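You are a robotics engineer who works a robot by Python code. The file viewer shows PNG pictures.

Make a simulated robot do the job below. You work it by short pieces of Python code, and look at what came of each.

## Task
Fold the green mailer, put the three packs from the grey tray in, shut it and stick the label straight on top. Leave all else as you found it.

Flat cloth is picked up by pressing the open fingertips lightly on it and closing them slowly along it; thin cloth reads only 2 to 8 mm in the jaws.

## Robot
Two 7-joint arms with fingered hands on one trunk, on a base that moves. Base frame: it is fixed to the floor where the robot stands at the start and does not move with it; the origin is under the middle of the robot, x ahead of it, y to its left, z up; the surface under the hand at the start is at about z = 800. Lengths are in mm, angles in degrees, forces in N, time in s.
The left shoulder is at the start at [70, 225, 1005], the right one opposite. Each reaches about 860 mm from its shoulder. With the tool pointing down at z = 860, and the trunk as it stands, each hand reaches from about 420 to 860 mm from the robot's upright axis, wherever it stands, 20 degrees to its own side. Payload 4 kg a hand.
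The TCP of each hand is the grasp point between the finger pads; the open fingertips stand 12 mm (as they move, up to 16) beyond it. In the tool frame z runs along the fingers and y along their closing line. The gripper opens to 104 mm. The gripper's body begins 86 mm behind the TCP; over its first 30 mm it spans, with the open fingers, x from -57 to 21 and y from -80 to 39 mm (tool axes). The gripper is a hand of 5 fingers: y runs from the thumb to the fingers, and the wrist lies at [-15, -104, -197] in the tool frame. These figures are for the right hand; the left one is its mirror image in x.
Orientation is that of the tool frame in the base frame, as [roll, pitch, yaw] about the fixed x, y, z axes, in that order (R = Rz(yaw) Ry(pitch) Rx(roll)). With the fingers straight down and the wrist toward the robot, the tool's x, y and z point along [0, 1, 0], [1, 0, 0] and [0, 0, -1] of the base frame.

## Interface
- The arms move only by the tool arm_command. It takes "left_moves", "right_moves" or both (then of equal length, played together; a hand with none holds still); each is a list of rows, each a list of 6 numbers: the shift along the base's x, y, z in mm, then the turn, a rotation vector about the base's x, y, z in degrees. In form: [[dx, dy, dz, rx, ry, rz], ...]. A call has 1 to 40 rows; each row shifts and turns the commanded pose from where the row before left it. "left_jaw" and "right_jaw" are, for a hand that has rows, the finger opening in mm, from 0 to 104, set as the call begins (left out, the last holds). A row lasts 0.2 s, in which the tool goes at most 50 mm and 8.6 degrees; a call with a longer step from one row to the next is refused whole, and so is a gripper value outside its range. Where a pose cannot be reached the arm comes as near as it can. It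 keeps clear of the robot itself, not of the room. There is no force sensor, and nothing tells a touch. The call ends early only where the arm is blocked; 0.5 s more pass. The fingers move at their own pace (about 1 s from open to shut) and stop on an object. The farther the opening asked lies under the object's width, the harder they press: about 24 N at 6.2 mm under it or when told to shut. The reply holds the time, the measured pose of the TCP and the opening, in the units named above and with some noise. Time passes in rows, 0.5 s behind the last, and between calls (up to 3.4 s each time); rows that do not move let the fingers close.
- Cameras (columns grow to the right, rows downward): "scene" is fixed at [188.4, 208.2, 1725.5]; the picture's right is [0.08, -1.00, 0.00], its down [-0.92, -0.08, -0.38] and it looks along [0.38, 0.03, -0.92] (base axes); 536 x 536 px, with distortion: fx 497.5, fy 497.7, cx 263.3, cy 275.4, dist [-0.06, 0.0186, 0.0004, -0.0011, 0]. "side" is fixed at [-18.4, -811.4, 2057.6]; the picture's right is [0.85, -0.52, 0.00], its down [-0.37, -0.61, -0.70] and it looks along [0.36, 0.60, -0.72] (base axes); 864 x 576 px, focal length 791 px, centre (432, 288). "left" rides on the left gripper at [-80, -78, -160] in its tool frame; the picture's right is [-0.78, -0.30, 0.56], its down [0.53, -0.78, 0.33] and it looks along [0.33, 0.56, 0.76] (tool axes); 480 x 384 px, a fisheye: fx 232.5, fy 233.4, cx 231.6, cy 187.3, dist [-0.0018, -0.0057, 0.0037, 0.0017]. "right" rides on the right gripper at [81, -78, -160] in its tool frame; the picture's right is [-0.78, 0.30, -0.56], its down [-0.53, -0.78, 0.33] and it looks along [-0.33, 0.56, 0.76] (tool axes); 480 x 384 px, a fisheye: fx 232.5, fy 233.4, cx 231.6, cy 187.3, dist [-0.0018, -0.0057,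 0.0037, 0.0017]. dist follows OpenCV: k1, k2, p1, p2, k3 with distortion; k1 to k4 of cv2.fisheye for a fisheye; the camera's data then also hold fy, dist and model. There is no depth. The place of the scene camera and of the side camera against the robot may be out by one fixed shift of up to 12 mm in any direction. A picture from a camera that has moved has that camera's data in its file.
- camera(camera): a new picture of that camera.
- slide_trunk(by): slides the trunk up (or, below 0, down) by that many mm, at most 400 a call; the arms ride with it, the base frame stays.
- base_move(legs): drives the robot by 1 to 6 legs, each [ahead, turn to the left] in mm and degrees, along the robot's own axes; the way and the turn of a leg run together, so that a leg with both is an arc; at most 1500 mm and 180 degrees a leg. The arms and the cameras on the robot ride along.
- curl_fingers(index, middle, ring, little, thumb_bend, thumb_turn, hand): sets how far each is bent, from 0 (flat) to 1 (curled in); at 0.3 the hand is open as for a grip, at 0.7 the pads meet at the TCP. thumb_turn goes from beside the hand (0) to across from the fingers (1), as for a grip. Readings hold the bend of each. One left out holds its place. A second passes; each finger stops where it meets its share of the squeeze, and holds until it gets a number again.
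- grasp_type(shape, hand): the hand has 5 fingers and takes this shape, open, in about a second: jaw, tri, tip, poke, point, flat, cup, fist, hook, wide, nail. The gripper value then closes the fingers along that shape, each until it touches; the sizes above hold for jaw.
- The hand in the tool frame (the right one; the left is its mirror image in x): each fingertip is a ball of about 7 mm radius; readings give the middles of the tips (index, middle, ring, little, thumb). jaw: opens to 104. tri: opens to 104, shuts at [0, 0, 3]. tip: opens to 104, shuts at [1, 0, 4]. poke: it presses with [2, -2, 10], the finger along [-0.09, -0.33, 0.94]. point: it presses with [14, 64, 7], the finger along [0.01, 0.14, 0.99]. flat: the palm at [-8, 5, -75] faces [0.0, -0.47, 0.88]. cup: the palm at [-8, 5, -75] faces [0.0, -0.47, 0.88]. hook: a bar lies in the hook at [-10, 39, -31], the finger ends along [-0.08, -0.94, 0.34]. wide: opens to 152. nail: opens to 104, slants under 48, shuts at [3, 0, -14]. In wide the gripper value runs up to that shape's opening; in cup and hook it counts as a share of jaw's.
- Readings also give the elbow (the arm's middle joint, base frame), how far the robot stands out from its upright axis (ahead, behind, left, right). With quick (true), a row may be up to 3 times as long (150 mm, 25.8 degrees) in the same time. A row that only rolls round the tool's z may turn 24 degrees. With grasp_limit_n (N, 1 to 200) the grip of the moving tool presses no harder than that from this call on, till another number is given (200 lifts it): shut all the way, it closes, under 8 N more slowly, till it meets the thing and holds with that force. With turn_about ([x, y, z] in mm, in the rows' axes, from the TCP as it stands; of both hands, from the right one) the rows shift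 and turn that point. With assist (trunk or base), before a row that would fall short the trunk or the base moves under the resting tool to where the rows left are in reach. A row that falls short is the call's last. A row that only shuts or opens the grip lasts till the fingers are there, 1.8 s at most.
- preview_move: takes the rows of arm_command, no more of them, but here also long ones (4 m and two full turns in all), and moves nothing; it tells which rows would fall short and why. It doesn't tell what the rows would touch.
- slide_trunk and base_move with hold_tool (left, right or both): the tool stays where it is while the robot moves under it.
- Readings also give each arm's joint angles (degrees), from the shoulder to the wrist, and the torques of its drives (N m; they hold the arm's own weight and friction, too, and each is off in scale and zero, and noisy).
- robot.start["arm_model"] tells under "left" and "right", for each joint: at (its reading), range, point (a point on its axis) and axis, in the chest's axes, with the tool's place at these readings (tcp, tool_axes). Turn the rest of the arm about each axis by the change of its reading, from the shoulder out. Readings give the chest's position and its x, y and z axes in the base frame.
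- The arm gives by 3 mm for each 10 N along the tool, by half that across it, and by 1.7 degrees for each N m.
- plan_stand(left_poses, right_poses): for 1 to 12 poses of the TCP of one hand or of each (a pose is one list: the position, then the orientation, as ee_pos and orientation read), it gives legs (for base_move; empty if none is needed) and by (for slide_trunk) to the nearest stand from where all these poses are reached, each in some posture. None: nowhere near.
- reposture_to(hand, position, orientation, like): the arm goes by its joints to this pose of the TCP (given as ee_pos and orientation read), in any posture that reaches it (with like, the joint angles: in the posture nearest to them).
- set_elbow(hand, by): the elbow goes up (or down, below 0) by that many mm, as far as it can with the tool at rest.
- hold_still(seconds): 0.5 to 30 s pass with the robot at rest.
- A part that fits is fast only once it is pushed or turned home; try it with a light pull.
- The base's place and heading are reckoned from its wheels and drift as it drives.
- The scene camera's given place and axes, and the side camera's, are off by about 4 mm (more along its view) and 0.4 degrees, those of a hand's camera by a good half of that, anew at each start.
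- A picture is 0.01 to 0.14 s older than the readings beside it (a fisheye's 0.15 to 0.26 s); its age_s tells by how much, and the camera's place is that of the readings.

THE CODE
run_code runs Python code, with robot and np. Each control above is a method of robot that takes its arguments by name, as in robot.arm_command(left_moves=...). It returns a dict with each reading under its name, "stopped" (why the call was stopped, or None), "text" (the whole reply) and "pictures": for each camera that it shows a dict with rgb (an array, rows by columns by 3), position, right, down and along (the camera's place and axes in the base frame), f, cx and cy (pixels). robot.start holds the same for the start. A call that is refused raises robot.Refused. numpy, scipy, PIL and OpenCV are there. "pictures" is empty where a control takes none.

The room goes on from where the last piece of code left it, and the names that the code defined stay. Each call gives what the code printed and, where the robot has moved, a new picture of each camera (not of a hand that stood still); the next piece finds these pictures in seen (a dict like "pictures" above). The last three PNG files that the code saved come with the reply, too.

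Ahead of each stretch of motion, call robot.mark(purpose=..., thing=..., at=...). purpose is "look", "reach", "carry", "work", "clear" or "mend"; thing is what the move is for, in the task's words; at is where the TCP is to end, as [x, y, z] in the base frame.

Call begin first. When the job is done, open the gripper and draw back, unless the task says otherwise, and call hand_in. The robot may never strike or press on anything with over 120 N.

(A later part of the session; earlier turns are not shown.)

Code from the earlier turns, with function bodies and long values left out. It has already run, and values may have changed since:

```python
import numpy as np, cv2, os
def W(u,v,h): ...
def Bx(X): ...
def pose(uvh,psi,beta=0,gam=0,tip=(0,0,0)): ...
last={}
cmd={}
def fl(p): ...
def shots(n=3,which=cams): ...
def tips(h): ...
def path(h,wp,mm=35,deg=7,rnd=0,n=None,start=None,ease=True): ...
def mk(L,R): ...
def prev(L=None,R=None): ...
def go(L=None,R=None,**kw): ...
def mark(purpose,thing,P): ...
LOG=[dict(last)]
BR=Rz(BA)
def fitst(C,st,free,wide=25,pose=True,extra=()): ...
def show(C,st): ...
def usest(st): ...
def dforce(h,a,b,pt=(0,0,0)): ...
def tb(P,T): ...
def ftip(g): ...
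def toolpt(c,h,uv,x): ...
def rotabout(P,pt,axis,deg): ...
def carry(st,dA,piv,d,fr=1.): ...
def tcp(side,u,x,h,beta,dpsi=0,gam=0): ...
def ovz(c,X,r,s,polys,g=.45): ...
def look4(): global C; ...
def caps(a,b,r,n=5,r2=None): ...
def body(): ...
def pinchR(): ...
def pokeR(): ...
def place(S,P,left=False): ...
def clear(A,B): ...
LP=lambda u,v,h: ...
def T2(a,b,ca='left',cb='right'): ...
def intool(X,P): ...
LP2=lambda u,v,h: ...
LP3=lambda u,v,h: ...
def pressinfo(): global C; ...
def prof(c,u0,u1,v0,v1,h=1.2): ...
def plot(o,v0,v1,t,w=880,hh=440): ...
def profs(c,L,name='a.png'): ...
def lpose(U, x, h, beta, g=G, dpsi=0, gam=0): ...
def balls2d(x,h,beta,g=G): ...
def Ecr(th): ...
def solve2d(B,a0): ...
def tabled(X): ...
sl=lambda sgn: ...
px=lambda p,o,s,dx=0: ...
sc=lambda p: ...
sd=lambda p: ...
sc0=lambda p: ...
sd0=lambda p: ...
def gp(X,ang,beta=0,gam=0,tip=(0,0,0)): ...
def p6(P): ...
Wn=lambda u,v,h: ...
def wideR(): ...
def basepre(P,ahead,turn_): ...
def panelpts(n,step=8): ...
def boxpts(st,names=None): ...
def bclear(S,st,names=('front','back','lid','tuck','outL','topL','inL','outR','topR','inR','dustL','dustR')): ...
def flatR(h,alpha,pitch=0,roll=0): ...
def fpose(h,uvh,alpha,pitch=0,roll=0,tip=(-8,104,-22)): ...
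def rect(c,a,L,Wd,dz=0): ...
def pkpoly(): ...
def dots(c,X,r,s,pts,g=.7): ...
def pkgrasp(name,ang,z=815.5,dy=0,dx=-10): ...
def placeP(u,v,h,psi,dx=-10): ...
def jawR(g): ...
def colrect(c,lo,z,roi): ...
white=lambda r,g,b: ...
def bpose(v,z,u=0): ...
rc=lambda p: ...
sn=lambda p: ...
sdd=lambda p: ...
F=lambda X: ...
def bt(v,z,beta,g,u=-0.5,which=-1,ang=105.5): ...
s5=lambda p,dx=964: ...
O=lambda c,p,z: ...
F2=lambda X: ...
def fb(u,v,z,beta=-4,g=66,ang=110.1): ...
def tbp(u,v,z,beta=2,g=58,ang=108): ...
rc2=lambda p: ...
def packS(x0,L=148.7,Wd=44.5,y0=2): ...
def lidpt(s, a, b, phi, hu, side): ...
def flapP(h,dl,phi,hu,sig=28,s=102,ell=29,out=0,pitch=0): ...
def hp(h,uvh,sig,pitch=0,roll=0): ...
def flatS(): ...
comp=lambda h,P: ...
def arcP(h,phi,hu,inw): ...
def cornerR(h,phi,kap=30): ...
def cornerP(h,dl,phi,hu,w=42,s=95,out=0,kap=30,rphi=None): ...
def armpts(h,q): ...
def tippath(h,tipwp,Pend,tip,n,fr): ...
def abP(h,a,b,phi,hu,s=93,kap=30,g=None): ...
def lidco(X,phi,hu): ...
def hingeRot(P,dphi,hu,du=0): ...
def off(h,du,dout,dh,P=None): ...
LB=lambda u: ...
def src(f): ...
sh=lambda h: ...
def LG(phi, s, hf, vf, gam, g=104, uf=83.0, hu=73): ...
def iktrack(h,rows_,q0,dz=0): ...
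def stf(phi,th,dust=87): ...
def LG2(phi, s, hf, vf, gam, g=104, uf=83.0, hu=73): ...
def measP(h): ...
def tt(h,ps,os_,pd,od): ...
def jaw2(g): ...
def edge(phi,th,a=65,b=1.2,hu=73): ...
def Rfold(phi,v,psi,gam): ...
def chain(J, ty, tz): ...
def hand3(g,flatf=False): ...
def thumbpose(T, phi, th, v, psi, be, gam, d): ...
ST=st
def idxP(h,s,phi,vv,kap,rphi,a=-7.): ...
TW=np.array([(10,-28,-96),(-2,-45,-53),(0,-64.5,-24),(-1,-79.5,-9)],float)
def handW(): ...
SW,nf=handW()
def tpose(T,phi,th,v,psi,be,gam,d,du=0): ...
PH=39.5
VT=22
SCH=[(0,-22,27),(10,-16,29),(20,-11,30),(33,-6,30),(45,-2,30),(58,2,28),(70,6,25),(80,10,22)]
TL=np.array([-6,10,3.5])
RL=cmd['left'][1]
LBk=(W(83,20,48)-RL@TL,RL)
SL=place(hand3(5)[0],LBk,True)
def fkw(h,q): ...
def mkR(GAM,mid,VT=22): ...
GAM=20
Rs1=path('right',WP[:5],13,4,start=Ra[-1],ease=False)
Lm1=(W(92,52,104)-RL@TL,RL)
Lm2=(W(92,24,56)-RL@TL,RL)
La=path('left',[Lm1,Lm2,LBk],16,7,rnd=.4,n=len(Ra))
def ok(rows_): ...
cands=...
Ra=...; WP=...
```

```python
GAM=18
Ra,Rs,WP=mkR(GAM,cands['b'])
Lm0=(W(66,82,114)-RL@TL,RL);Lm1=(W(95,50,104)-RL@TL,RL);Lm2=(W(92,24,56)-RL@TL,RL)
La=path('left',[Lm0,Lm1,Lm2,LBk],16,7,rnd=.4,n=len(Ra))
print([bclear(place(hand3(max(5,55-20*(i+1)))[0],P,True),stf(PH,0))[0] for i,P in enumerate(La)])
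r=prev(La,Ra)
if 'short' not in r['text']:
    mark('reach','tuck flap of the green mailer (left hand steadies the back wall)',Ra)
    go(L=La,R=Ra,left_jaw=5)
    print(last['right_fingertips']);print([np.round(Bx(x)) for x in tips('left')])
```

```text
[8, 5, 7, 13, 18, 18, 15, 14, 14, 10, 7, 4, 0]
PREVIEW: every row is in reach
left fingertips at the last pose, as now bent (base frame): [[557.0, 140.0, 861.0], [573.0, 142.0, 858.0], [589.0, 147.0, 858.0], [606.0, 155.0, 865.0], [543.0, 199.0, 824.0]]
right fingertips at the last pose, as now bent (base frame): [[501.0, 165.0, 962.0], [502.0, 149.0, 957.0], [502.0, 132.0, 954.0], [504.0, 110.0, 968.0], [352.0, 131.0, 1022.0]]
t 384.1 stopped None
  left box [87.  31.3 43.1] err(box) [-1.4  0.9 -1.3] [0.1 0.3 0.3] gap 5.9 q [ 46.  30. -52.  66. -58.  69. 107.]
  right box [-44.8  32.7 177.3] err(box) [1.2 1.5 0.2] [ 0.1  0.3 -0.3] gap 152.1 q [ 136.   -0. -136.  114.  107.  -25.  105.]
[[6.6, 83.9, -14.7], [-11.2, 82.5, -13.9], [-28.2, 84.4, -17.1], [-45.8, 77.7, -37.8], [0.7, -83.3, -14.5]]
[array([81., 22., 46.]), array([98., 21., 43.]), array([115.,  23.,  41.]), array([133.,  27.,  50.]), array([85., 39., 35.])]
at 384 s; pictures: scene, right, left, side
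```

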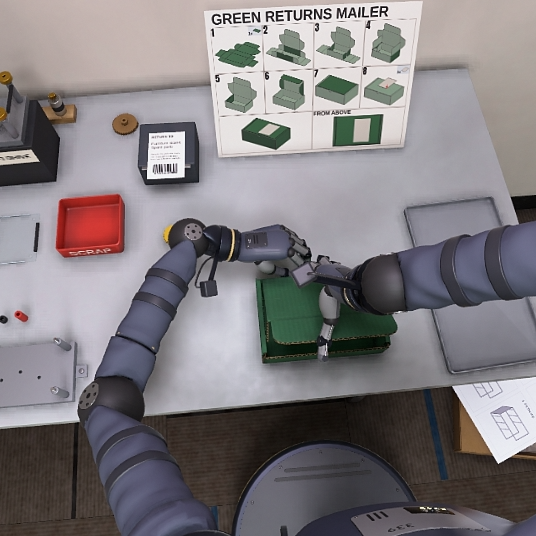

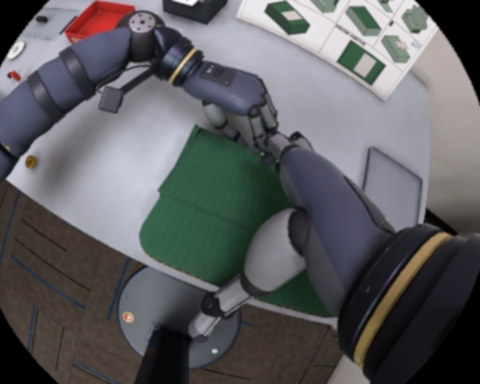

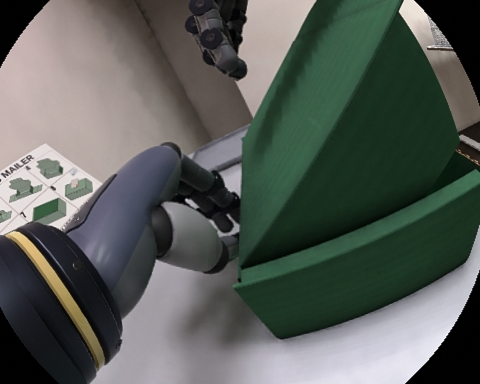

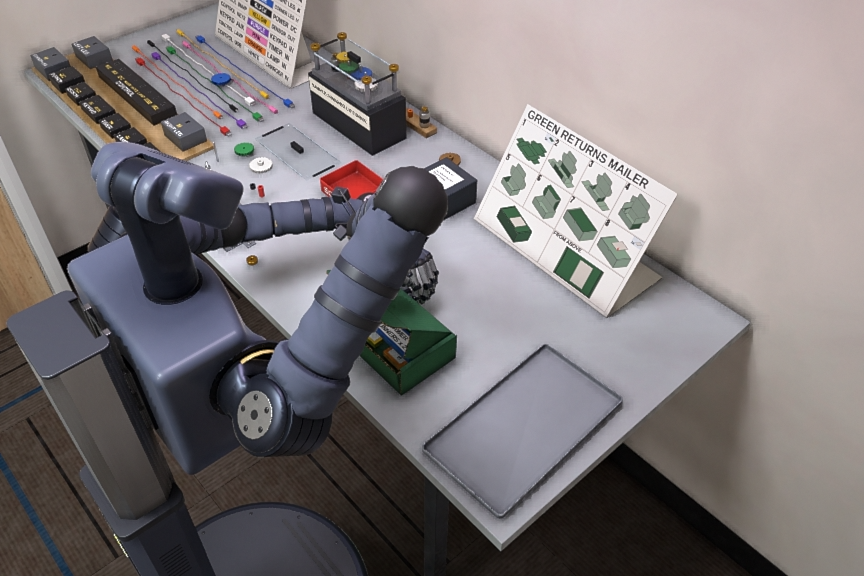

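```python
Rs1=path('right',WP[:5],13,4,ease=False)
r=prev(None,Rs1+path('right',WP[5:],13,4,start=WP[4],ease=False))
if 'short' not in r['text']:
    mark('work','fold the tuck flap of the green mailer',Rs1)
    go(R=Rs1)
    print(last['right_fingertips'])
    C=shots(4);st=dict(ST);st['tuck']=45
    st=fitst(C,st,['lid','tuck'],16);show(C,st)
```

```text
PREVIEW: every row is in reach
right fingertips at the last pose, as now bent (base frame): [[524.0, 167.0, 943.0], [528.0, 152.0, 937.0], [533.0, 135.0, 935.0], [529.0, 110.0, 948.0], [365.0, 132.0, 913.0]]
t 385.9 stopped None
  left box [90.9 32.9 44.6] err(box) [2.6 2.6 0.2] [ 0.1 -0.1  0.9] gap 6.0 q [ 47.  30. -52.  65. -58.  69. 107.]
  right box [-46.9  33.5 129.9] err(box) [-4.1  1.3  1.5] [0.1 0.7 0.2] gap 152.1 q [ 127.   -4. -133.  125.   48.  -46.  157.]
[[6.6, 83.9, -14.7], [-11.2, 82.5, -13.9], [-28.2, 84.4, -17.1], [-45.8, 77.7, -37.8], [2.3, -85.1, -16.3]]
{'x': 480.5, 'y': 127.6, 'z': 802.4, 'A': 9.9, 'front': 87.8, 'efL': 88.0, 'efR': 90.0, 'pitch': 0.0, 'roll': 0.0, 'back': 88.3, 'lid': 64.0, 'tuck': 41.0, 'outL': 90.0, 'outR': 89.0, 'dustL': 88.0, 'dustR': 88.0, 'ebR': 90.0, 'ebL': 90.0, 'topR': 85.0, 'inR': 95.0, 'topL': 85.0, 'inL': 95.0} start-frame [ 24.3 -45.5  -0. ]
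at 386 s; pictures: scene, right, left, side, a.png, b.png
```

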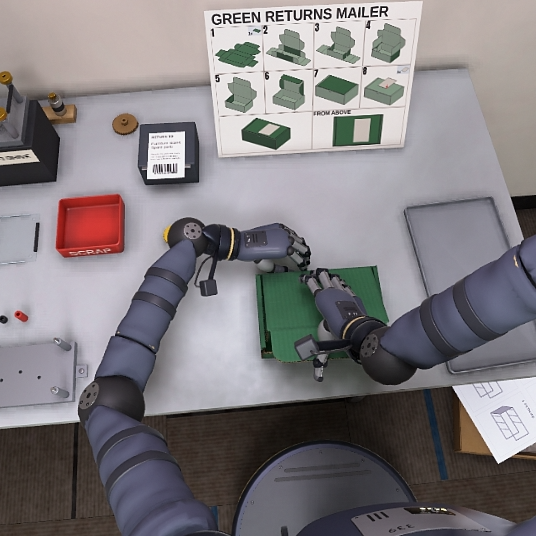

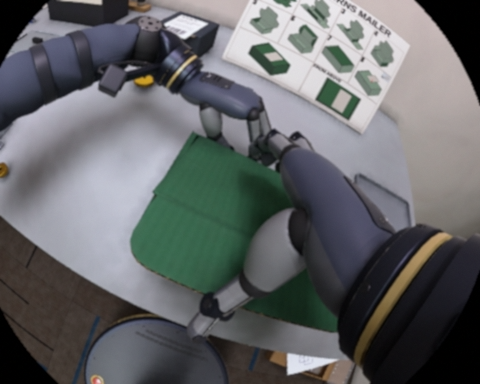

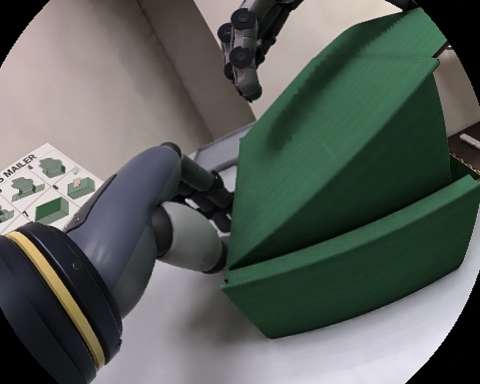

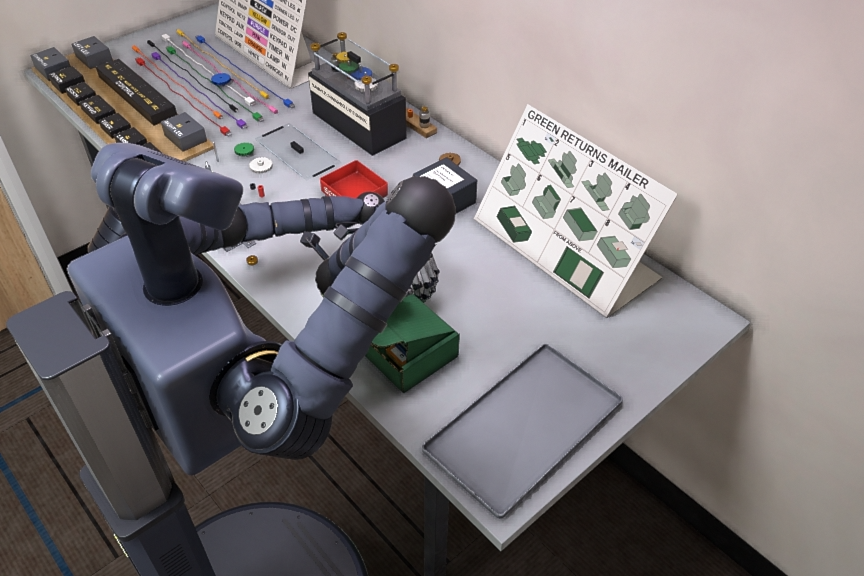

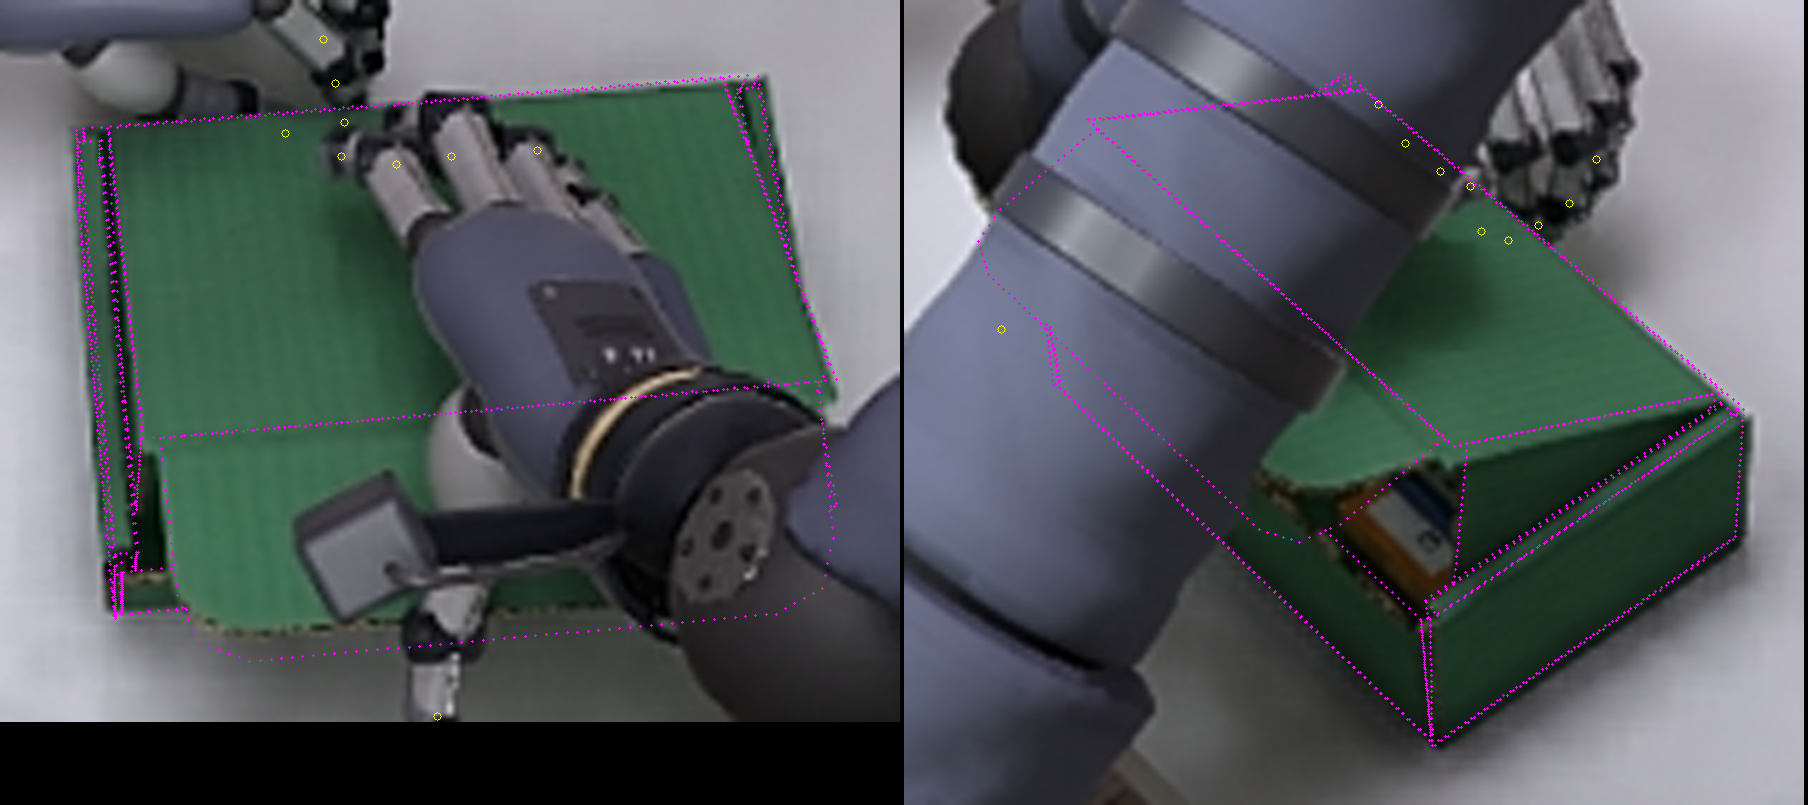

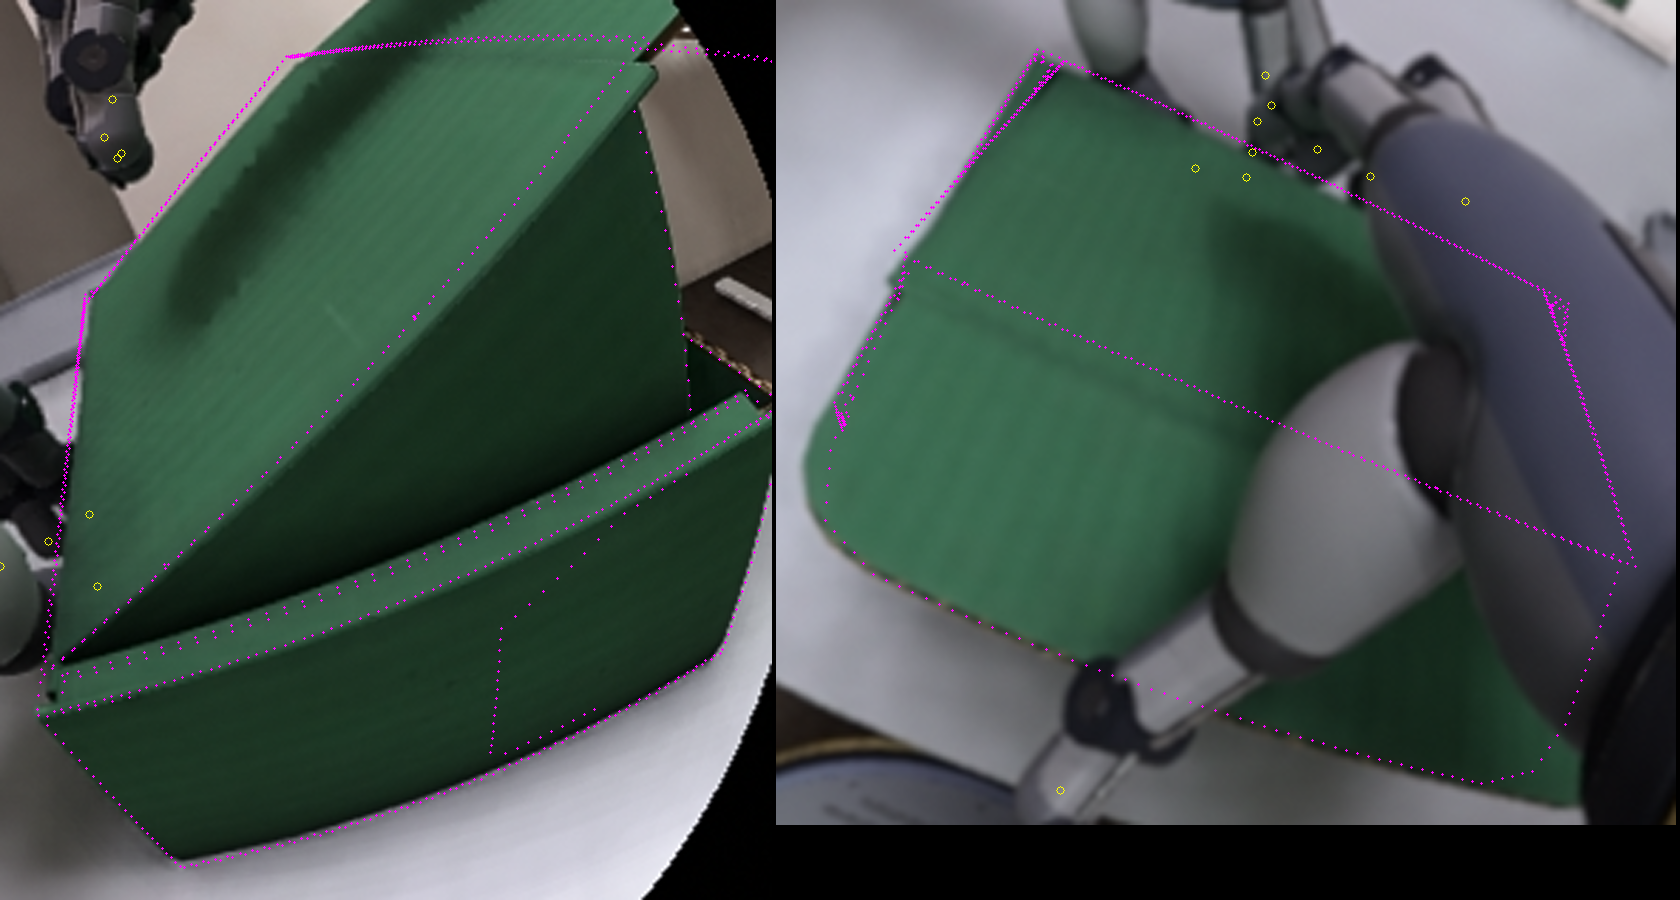

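```python
st['tuck']=0;st['lid']=65
st=fitst(C,st,['lid','tuck','back'],12);show(C,st)
ST=st;usest(ST)
print('force R',dforce('right',LOG[-2],LOG[-1]),'L',dforce('left',LOG[-2],LOG[-1]))
p,R=measP('right');print(np.round([Bx(p+R@t) for t in TW]),np.round([Bx(x) for x in tips('right')]),np.round([Bx(x) for x in tips('left')]))
phi=180-ST['back']-ST['lid'];print(phi,edge(phi,ST['tuck']))
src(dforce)
```

```text
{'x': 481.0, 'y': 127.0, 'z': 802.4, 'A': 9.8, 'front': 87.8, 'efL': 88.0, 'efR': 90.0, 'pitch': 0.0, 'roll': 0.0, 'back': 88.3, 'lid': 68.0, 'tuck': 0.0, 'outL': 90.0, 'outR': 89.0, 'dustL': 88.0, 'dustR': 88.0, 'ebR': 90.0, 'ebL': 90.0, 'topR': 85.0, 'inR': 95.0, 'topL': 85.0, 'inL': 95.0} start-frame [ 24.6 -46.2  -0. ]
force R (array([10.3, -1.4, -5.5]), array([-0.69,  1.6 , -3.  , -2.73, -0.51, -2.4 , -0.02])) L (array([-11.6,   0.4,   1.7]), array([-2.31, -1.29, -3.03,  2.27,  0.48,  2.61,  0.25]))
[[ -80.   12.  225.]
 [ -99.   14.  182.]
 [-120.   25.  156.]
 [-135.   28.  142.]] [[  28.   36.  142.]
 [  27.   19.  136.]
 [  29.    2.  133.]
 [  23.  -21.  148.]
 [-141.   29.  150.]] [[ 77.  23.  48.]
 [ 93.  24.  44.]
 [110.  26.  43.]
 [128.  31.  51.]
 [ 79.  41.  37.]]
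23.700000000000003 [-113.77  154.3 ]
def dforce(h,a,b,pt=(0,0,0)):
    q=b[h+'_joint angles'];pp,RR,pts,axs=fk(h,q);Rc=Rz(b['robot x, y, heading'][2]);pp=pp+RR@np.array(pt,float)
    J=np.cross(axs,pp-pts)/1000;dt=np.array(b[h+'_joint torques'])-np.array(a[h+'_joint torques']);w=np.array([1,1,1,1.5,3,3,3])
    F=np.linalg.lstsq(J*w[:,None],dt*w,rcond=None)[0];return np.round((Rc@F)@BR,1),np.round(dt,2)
at 386 s; pictures: a.png, b.png
```

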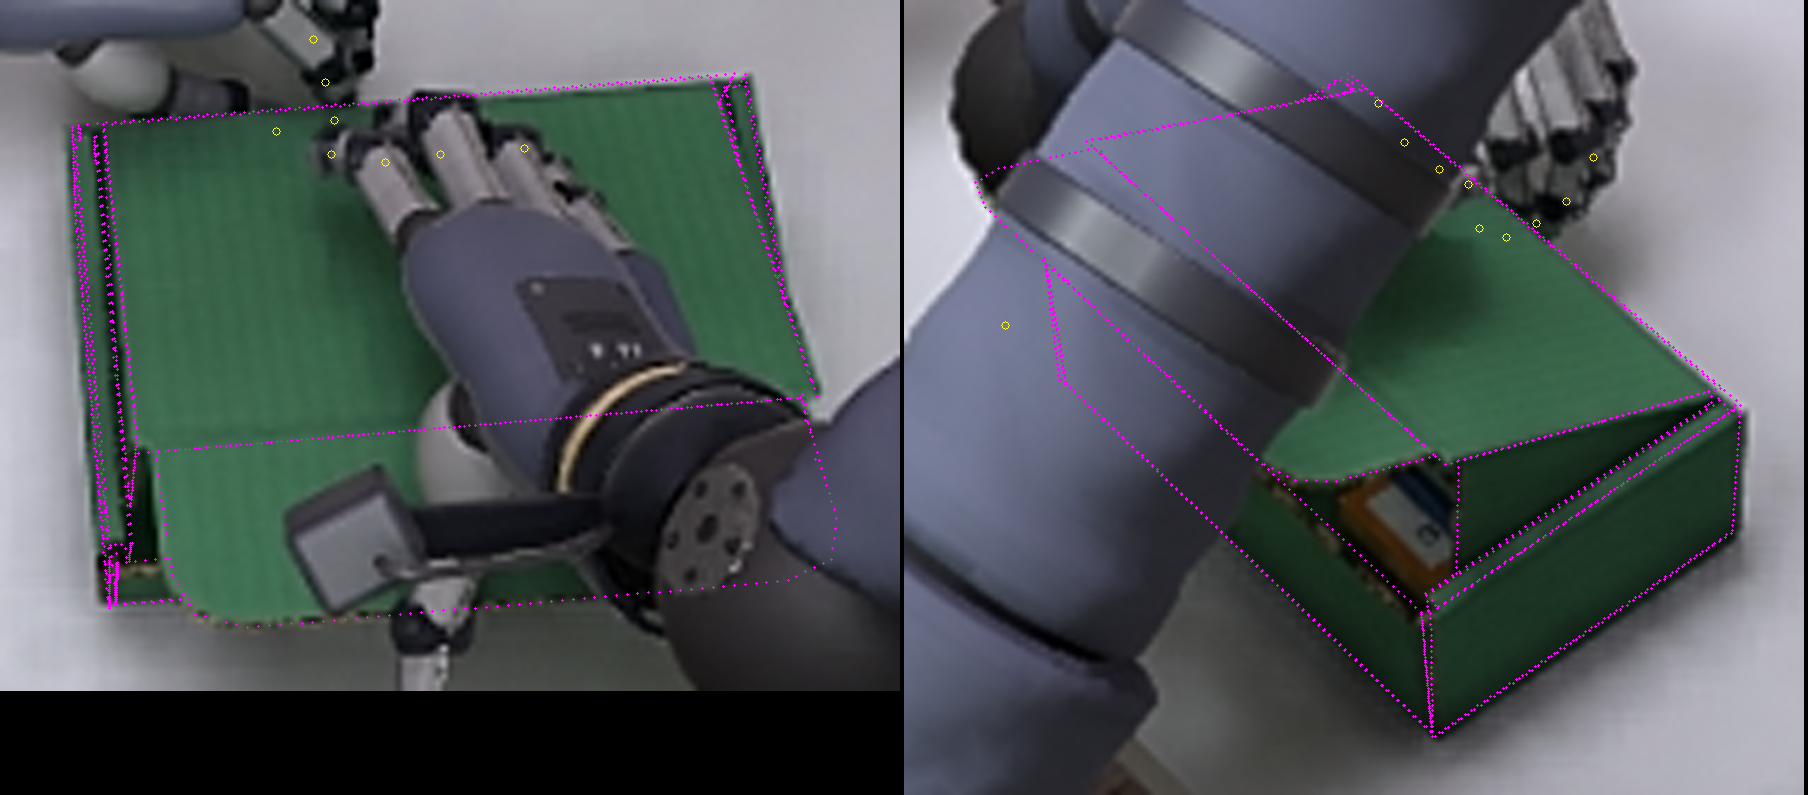

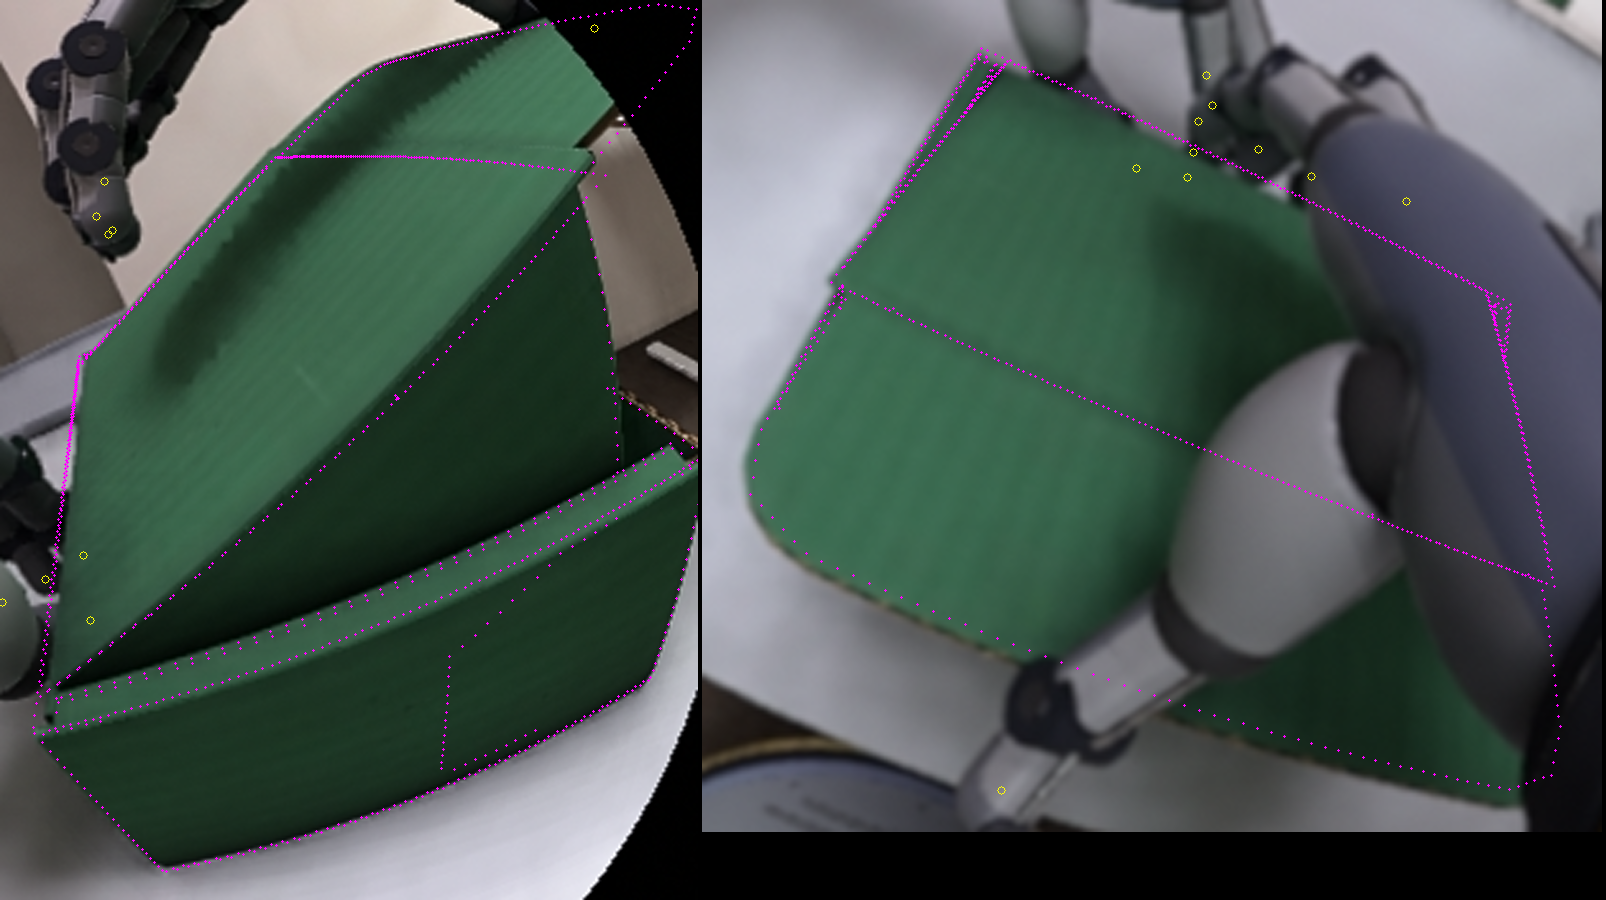

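```python
SL=place(hand3(5)[0],measP('left'),True)
SCH2=[(21,3,0,27,-3),(15,7,5,28,-3),(9,9,11,29,-3),(3,12,17,30,-3),(2,24,22,30,-1),(3,32,24,30,1)]
SCH3=[(9,45,23,29,2),(18,58,21,28,2),(27,72,20,26,2),(34,86,20,24,2),(38,98,22,22,2)]
def mkW(S_,G):
    out=[]
    for phi,th,be,d,du in S_:
        P,e=tpose(TW,phi,th,VT,0,be,G,d,du);out.append(P);E=edge(phi,th);Sa=place(SW,P)
        print(phi,th,'E',np.round(E),'e',round(e),'line',round(np.degrees(np.arctan2(71-E[1],73-E[0]))),'i',th-phi,'fing',bclear(place(SW[:nf],P),stf(phi,th),['lid','tuck'])[0],'thenar',bclear(place(SW[nf:nf+5],P),stf(phi,th),['lid','tuck'])[0],'front',bclear(Sa,stf(phi,th),['front'])[0],'left',round(clear(Sa,SL)),'ttip',tb(P,[TW[3]])[0],'wr',tb(P,[(-15,-104,-197)])[0])
    return out
W2=mkW(SCH2,18);W3=mkW(SCH3,18)
print(tb(cmd['right'],[TW[3]]))
R2=path('right',W2,14,4);R3=path('right',W3,12,4,start=R2[-1])
print(len(R2),len(R3));r=prev(None,R2+R3)
```

```text
21 3 E [-119.  142.] e -38 line -20 i -18 fing 23 thenar 25 front 83 left 55 ttip [-147.   27.  128.] wr [-171.  -44.  303.]
15 7 E [-126.  117.] e -33 line -13 i -8 fing 16 thenar 25 front 70 left 58 ttip [-153.   28.  100.] wr [-193.  -44.  272.]
9 9 E [-130.   94.] e -27 line -6 i 0 fing 13 thenar 24 front 62 left 60 ttip [-156.   28.   74.] wr [-213.  -43.  240.]
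3 12 E [-131.   69.] e -21 line 0 i 9 fing 9 thenar 24 front 44 left 61 ttip [-155.   28.   46.] wr [-229.  -43.  206.]
2 24 E [-127.   53.] e -16 line 5 i 22 fing 6 thenar 22 front 33 left 58 ttip [-147.   28.   27.] wr [-235.  -43.  180.]
3 32 E [-124.   48.] e -14 line 7 i 29 fing 4 thenar 20 front 31 left 54 ttip [-141.   28.   22.] wr [-234.  -43.  171.]
9 45 E [-118.   56.] e -15 line 5 i 36 fing 5 thenar 18 front 35 left 47 ttip [-134.   28.   31.] wr [-225.  -43.  182.]
18 58 E [-110.   73.] e -17 line -1 i 40 fing 12 thenar 16 front 32 left 41 ttip [-127.   28.   50.] wr [-212.  -44.  204.]
27 72 E [-98.  89.] e -18 line -6 i 45 fing 10 thenar 14 front 26 left 34 ttip [-115.   27.   68.] wr [-198.  -44.  224.]
34 86 E [-84.  99.] e -18 line -10 i 52 fing 8 thenar 11 front 19 left 24 ttip [-100.   27.   80.] wr [-183.  -45.  235.]
38 98 E [-70. 101.] e -16 line -12 i 60 fing 6 thenar 8 front 9 left 19 ttip [-86.  26.  83.] wr [-174.  -45.  236.]
[[-131.   27.  139.]]
9 8
PREVIEW: every row is in reach
right fingertips at the last pose, as now bent (base frame): [[537.0, 169.0, 954.0], [542.0, 154.0, 948.0], [547.0, 137.0, 946.0], [540.0, 112.0, 958.0], [384.0, 138.0, 891.0]]
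at 386 s; pictures: scene, side
```

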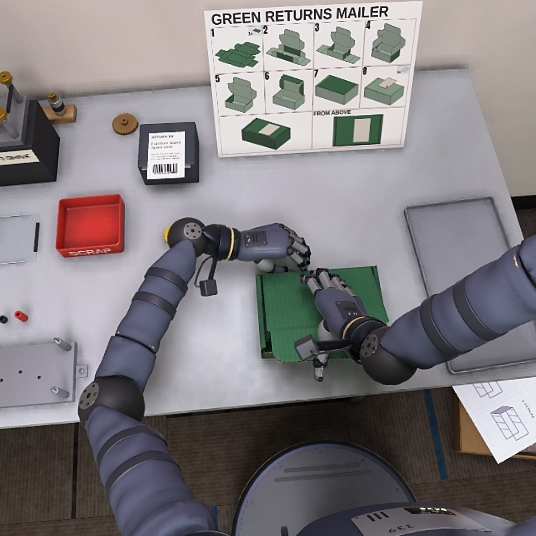

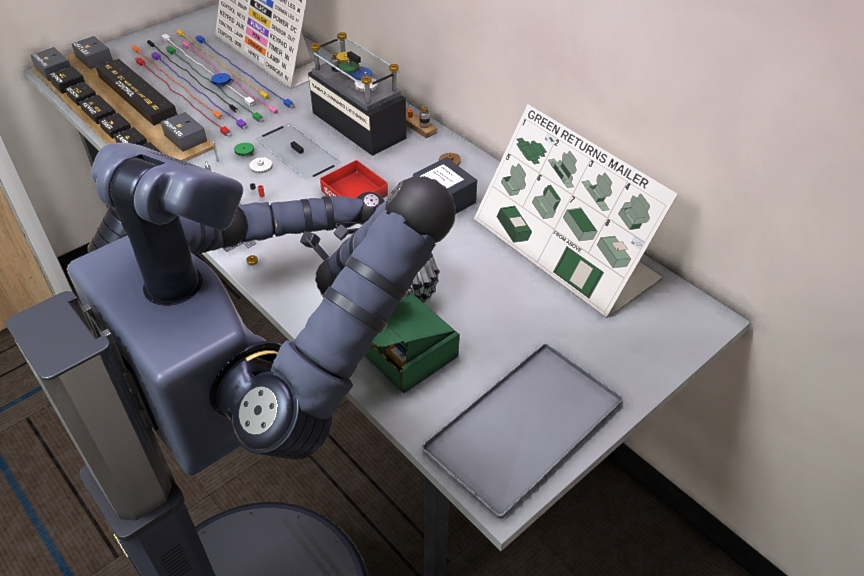

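```python
R2a=path('right',W2[:3],14,4)
mark('work','fold the tuck flap of the green mailer',R2a)
go(R=R2a)
C=shots(4);st=dict(ST);st['tuck']=6;st['lid']=82;d=BR@np.array([-4,0,0]);st['x']+=d[0];st['y']+=d[1]
st=fitst(C,st,['lid','tuck'],10);show(C,st)
print('force R',dforce('right',LOG[-3],LOG[-1])[0],'L',dforce('left',LOG[-3],LOG[-1])[0])
```

```text
t 387.6 stopped None
  left box [79.6 33.2 42.4] err(box) [ 0.7  2.2 -2. ] [-0.   0.1  0.4] gap 6.5 q [ 46.  30. -52.  65. -58.  69. 106.]
  right box [-77.2  31.4  81.2] err(box) [-1.  -0.4  0.3] [-0.1  0.3  0.3] gap 151.5 q [ 107.   -7. -133.  128.   29.  -77.  163.]
{'x': 475.7, 'y': 126.8, 'z': 802.4, 'A': 10.9, 'front': 87.8, 'efL': 88.0, 'efR': 90.0, 'pitch': 0.0, 'roll': 0.0, 'back': 88.3, 'lid': 85.5, 'tuck': 3.5, 'outL': 90.0, 'outR': 89.0, 'dustL': 88.0, 'dustR': 88.0, 'ebR': 90.0, 'ebL': 90.0, 'topR': 85.0, 'inR': 95.0, 'topL': 85.0, 'inL': 95.0} start-frame [ 19.4 -45.   -0. ]
force R [-6.  -5.8 10.6] L [-2.2 -1.  -0.8]
at 388 s; pictures: scene, right, side, a.png, b.png
```

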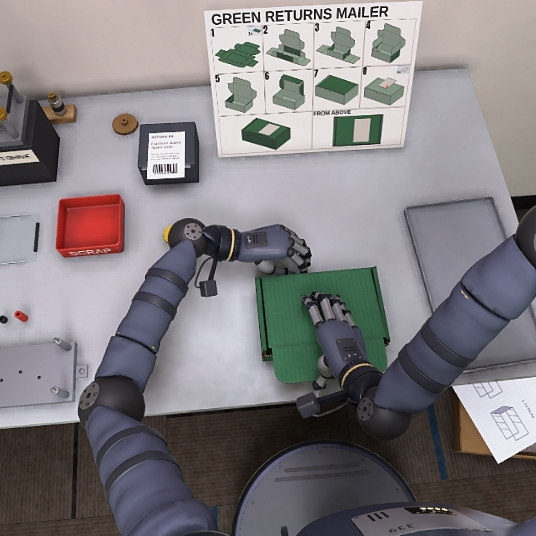

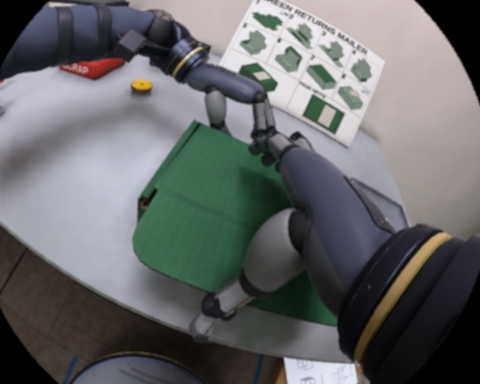

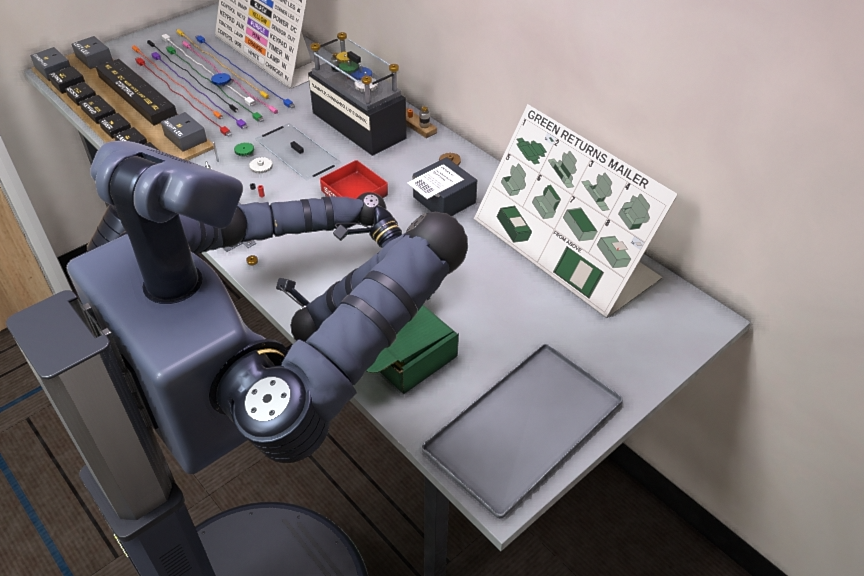

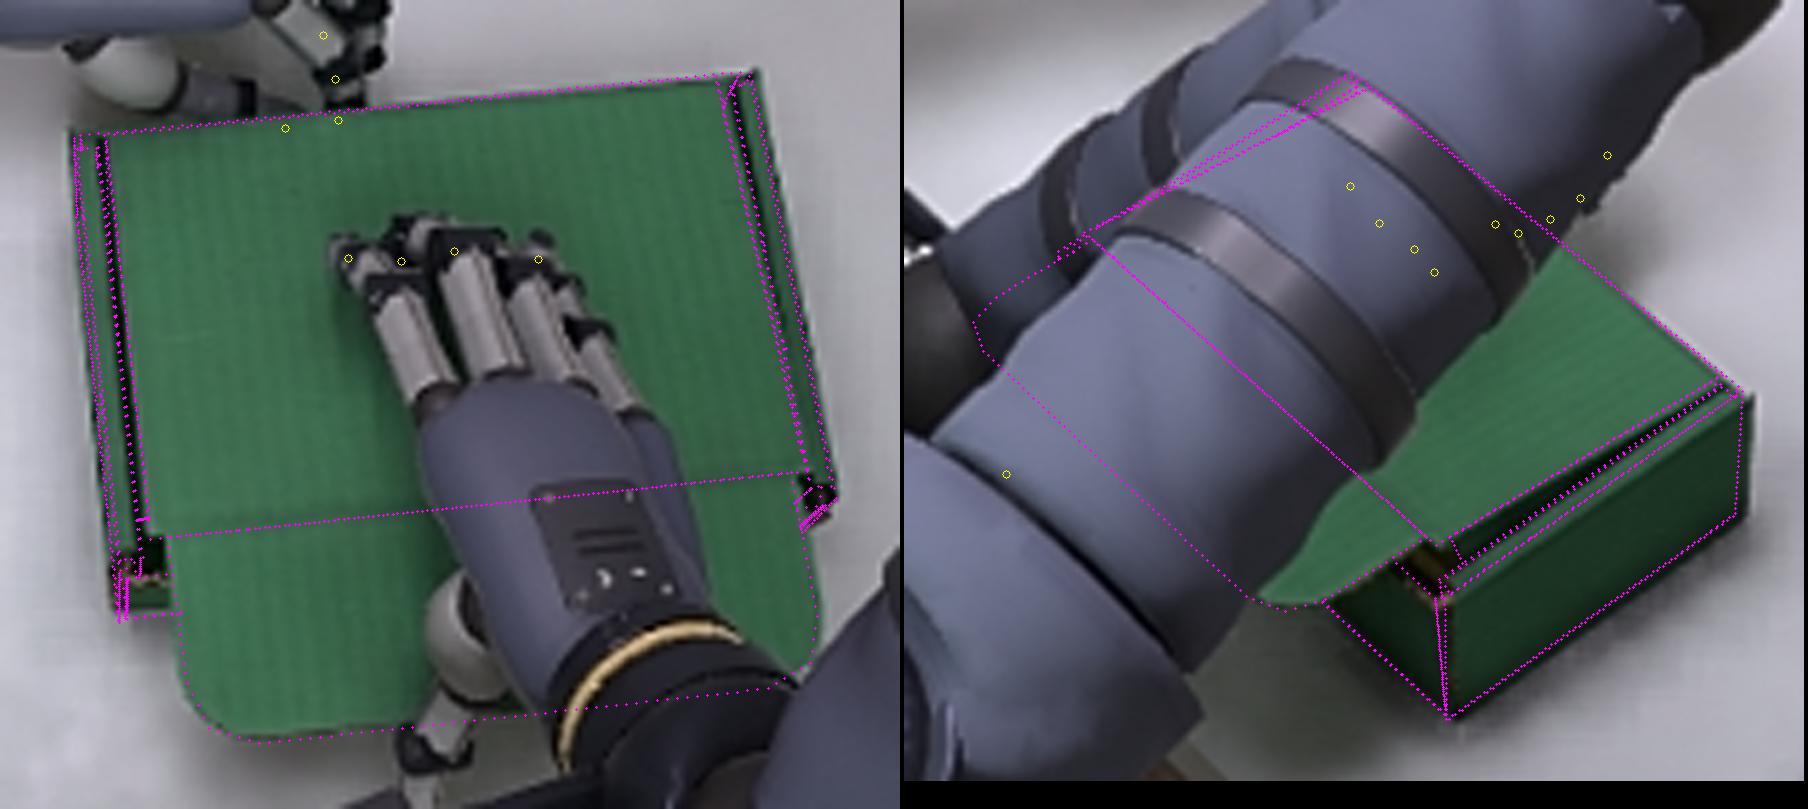

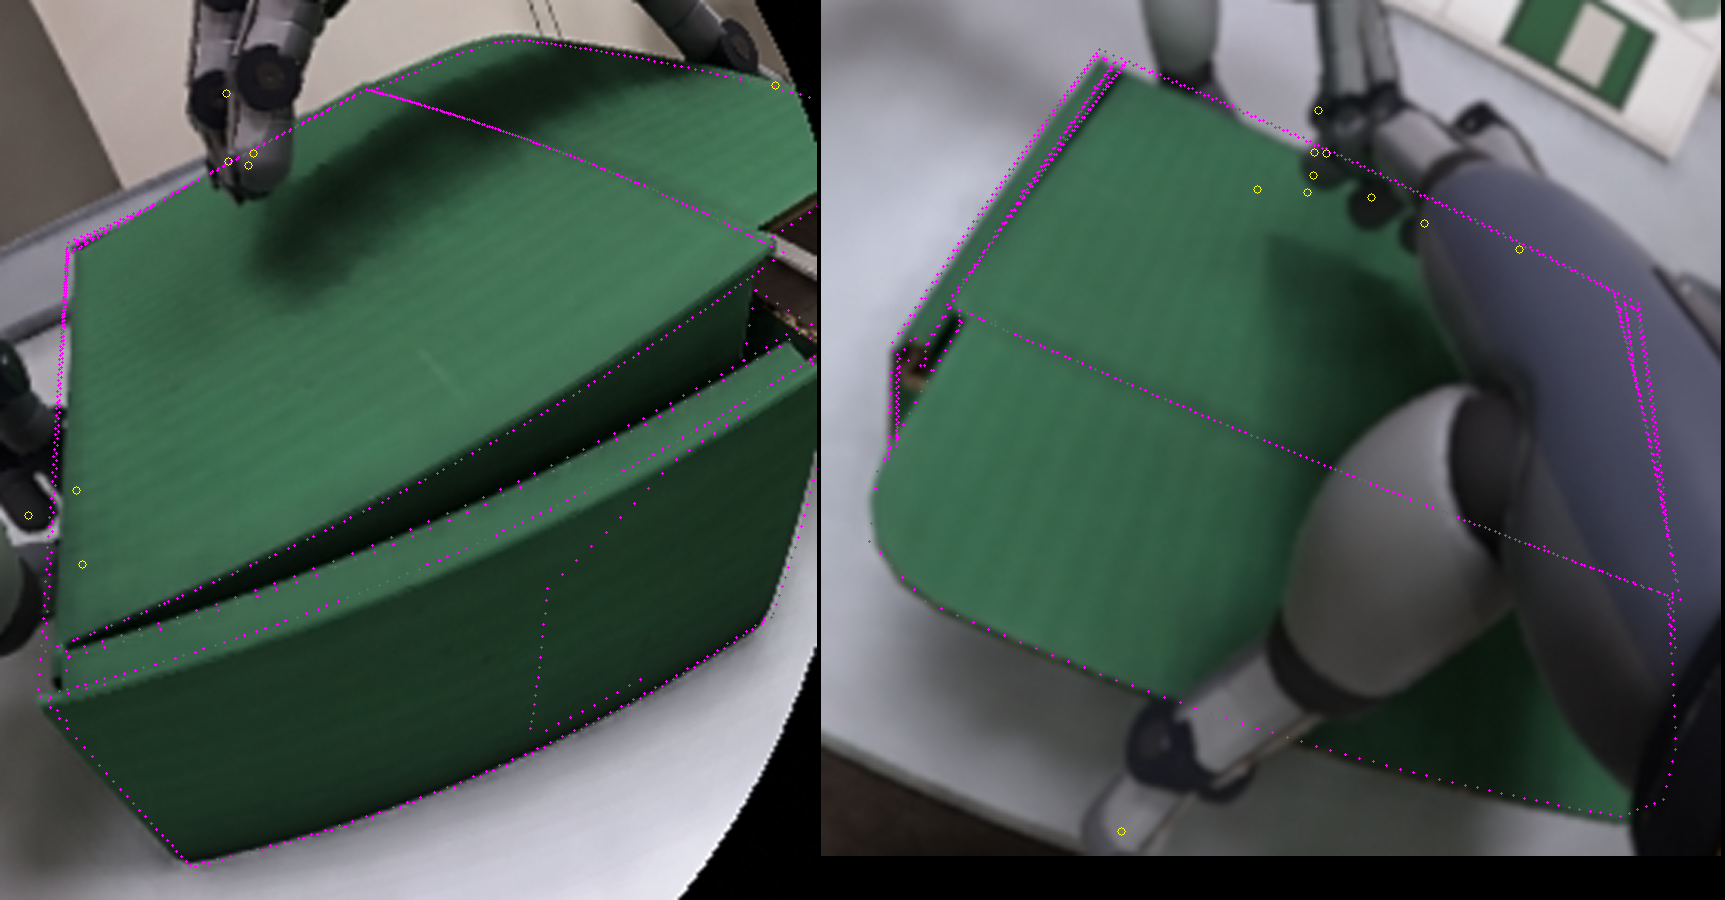

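```python
R2b=path('right',W2[3:],11,4)
r=prev(None,R2b)
if 'short' not in r['text']:
    mark('work','fold the tuck flap over the front wall edge',R2b)
    go(R=R2b)
    C=shots(4);st['tuck']=28;st['lid']=88;d=BR@np.array([2,0,0]);st['x']+=d[0];st['y']+=d[1]
    st=fitst(C,st,['lid','tuck','front'],14);show(C,st)
    print('L',dforce('left',LOG[-4],LOG[-1])[0],last['right_fingertips'][4])
```

```text
PREVIEW: every row is in reach
right fingertips at the last pose, as now bent (base frame): [[480.0, 162.0, 898.0], [485.0, 146.0, 892.0], [490.0, 130.0, 890.0], [483.0, 105.0, 901.0], [331.0, 131.0, 829.0]]
t 389.1 stopped None
  left box [79.8 31.3 43.4] err(box) [ 0.9  0.2 -1. ] [0.1 0.1 0.6] gap 6.5 q [ 46.  30. -52.  65. -58.  69. 107.]
  right box [-68.7  33.4  47.5] err(box) [-3.9  1.3  0.6] [-0.   0.3  0. ] gap 151.9 q [  93.   -9. -138.  123.   14.  -95.  160.]
{'x': 479.4, 'y': 126.7, 'z': 802.4, 'A': 10.7, 'front': 68.3, 'efL': 88.0, 'efR': 90.0, 'pitch': 0.0, 'roll': 0.0, 'back': 88.3, 'lid': 92.0, 'tuck': 22.5, 'outL': 90.0, 'outR': 89.0, 'dustL': 88.0, 'dustR': 88.0, 'ebR': 90.0, 'ebL': 90.0, 'topR': 85.0, 'inR': 95.0, 'topL': 85.0, 'inL': 95.0} start-frame [ 23. -46.  -0.]
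L [-7.3 -0.3  0.4] [1.2, -83.6, -15.5]
at 389 s; pictures: scene, right, side, a.png, b.png
```

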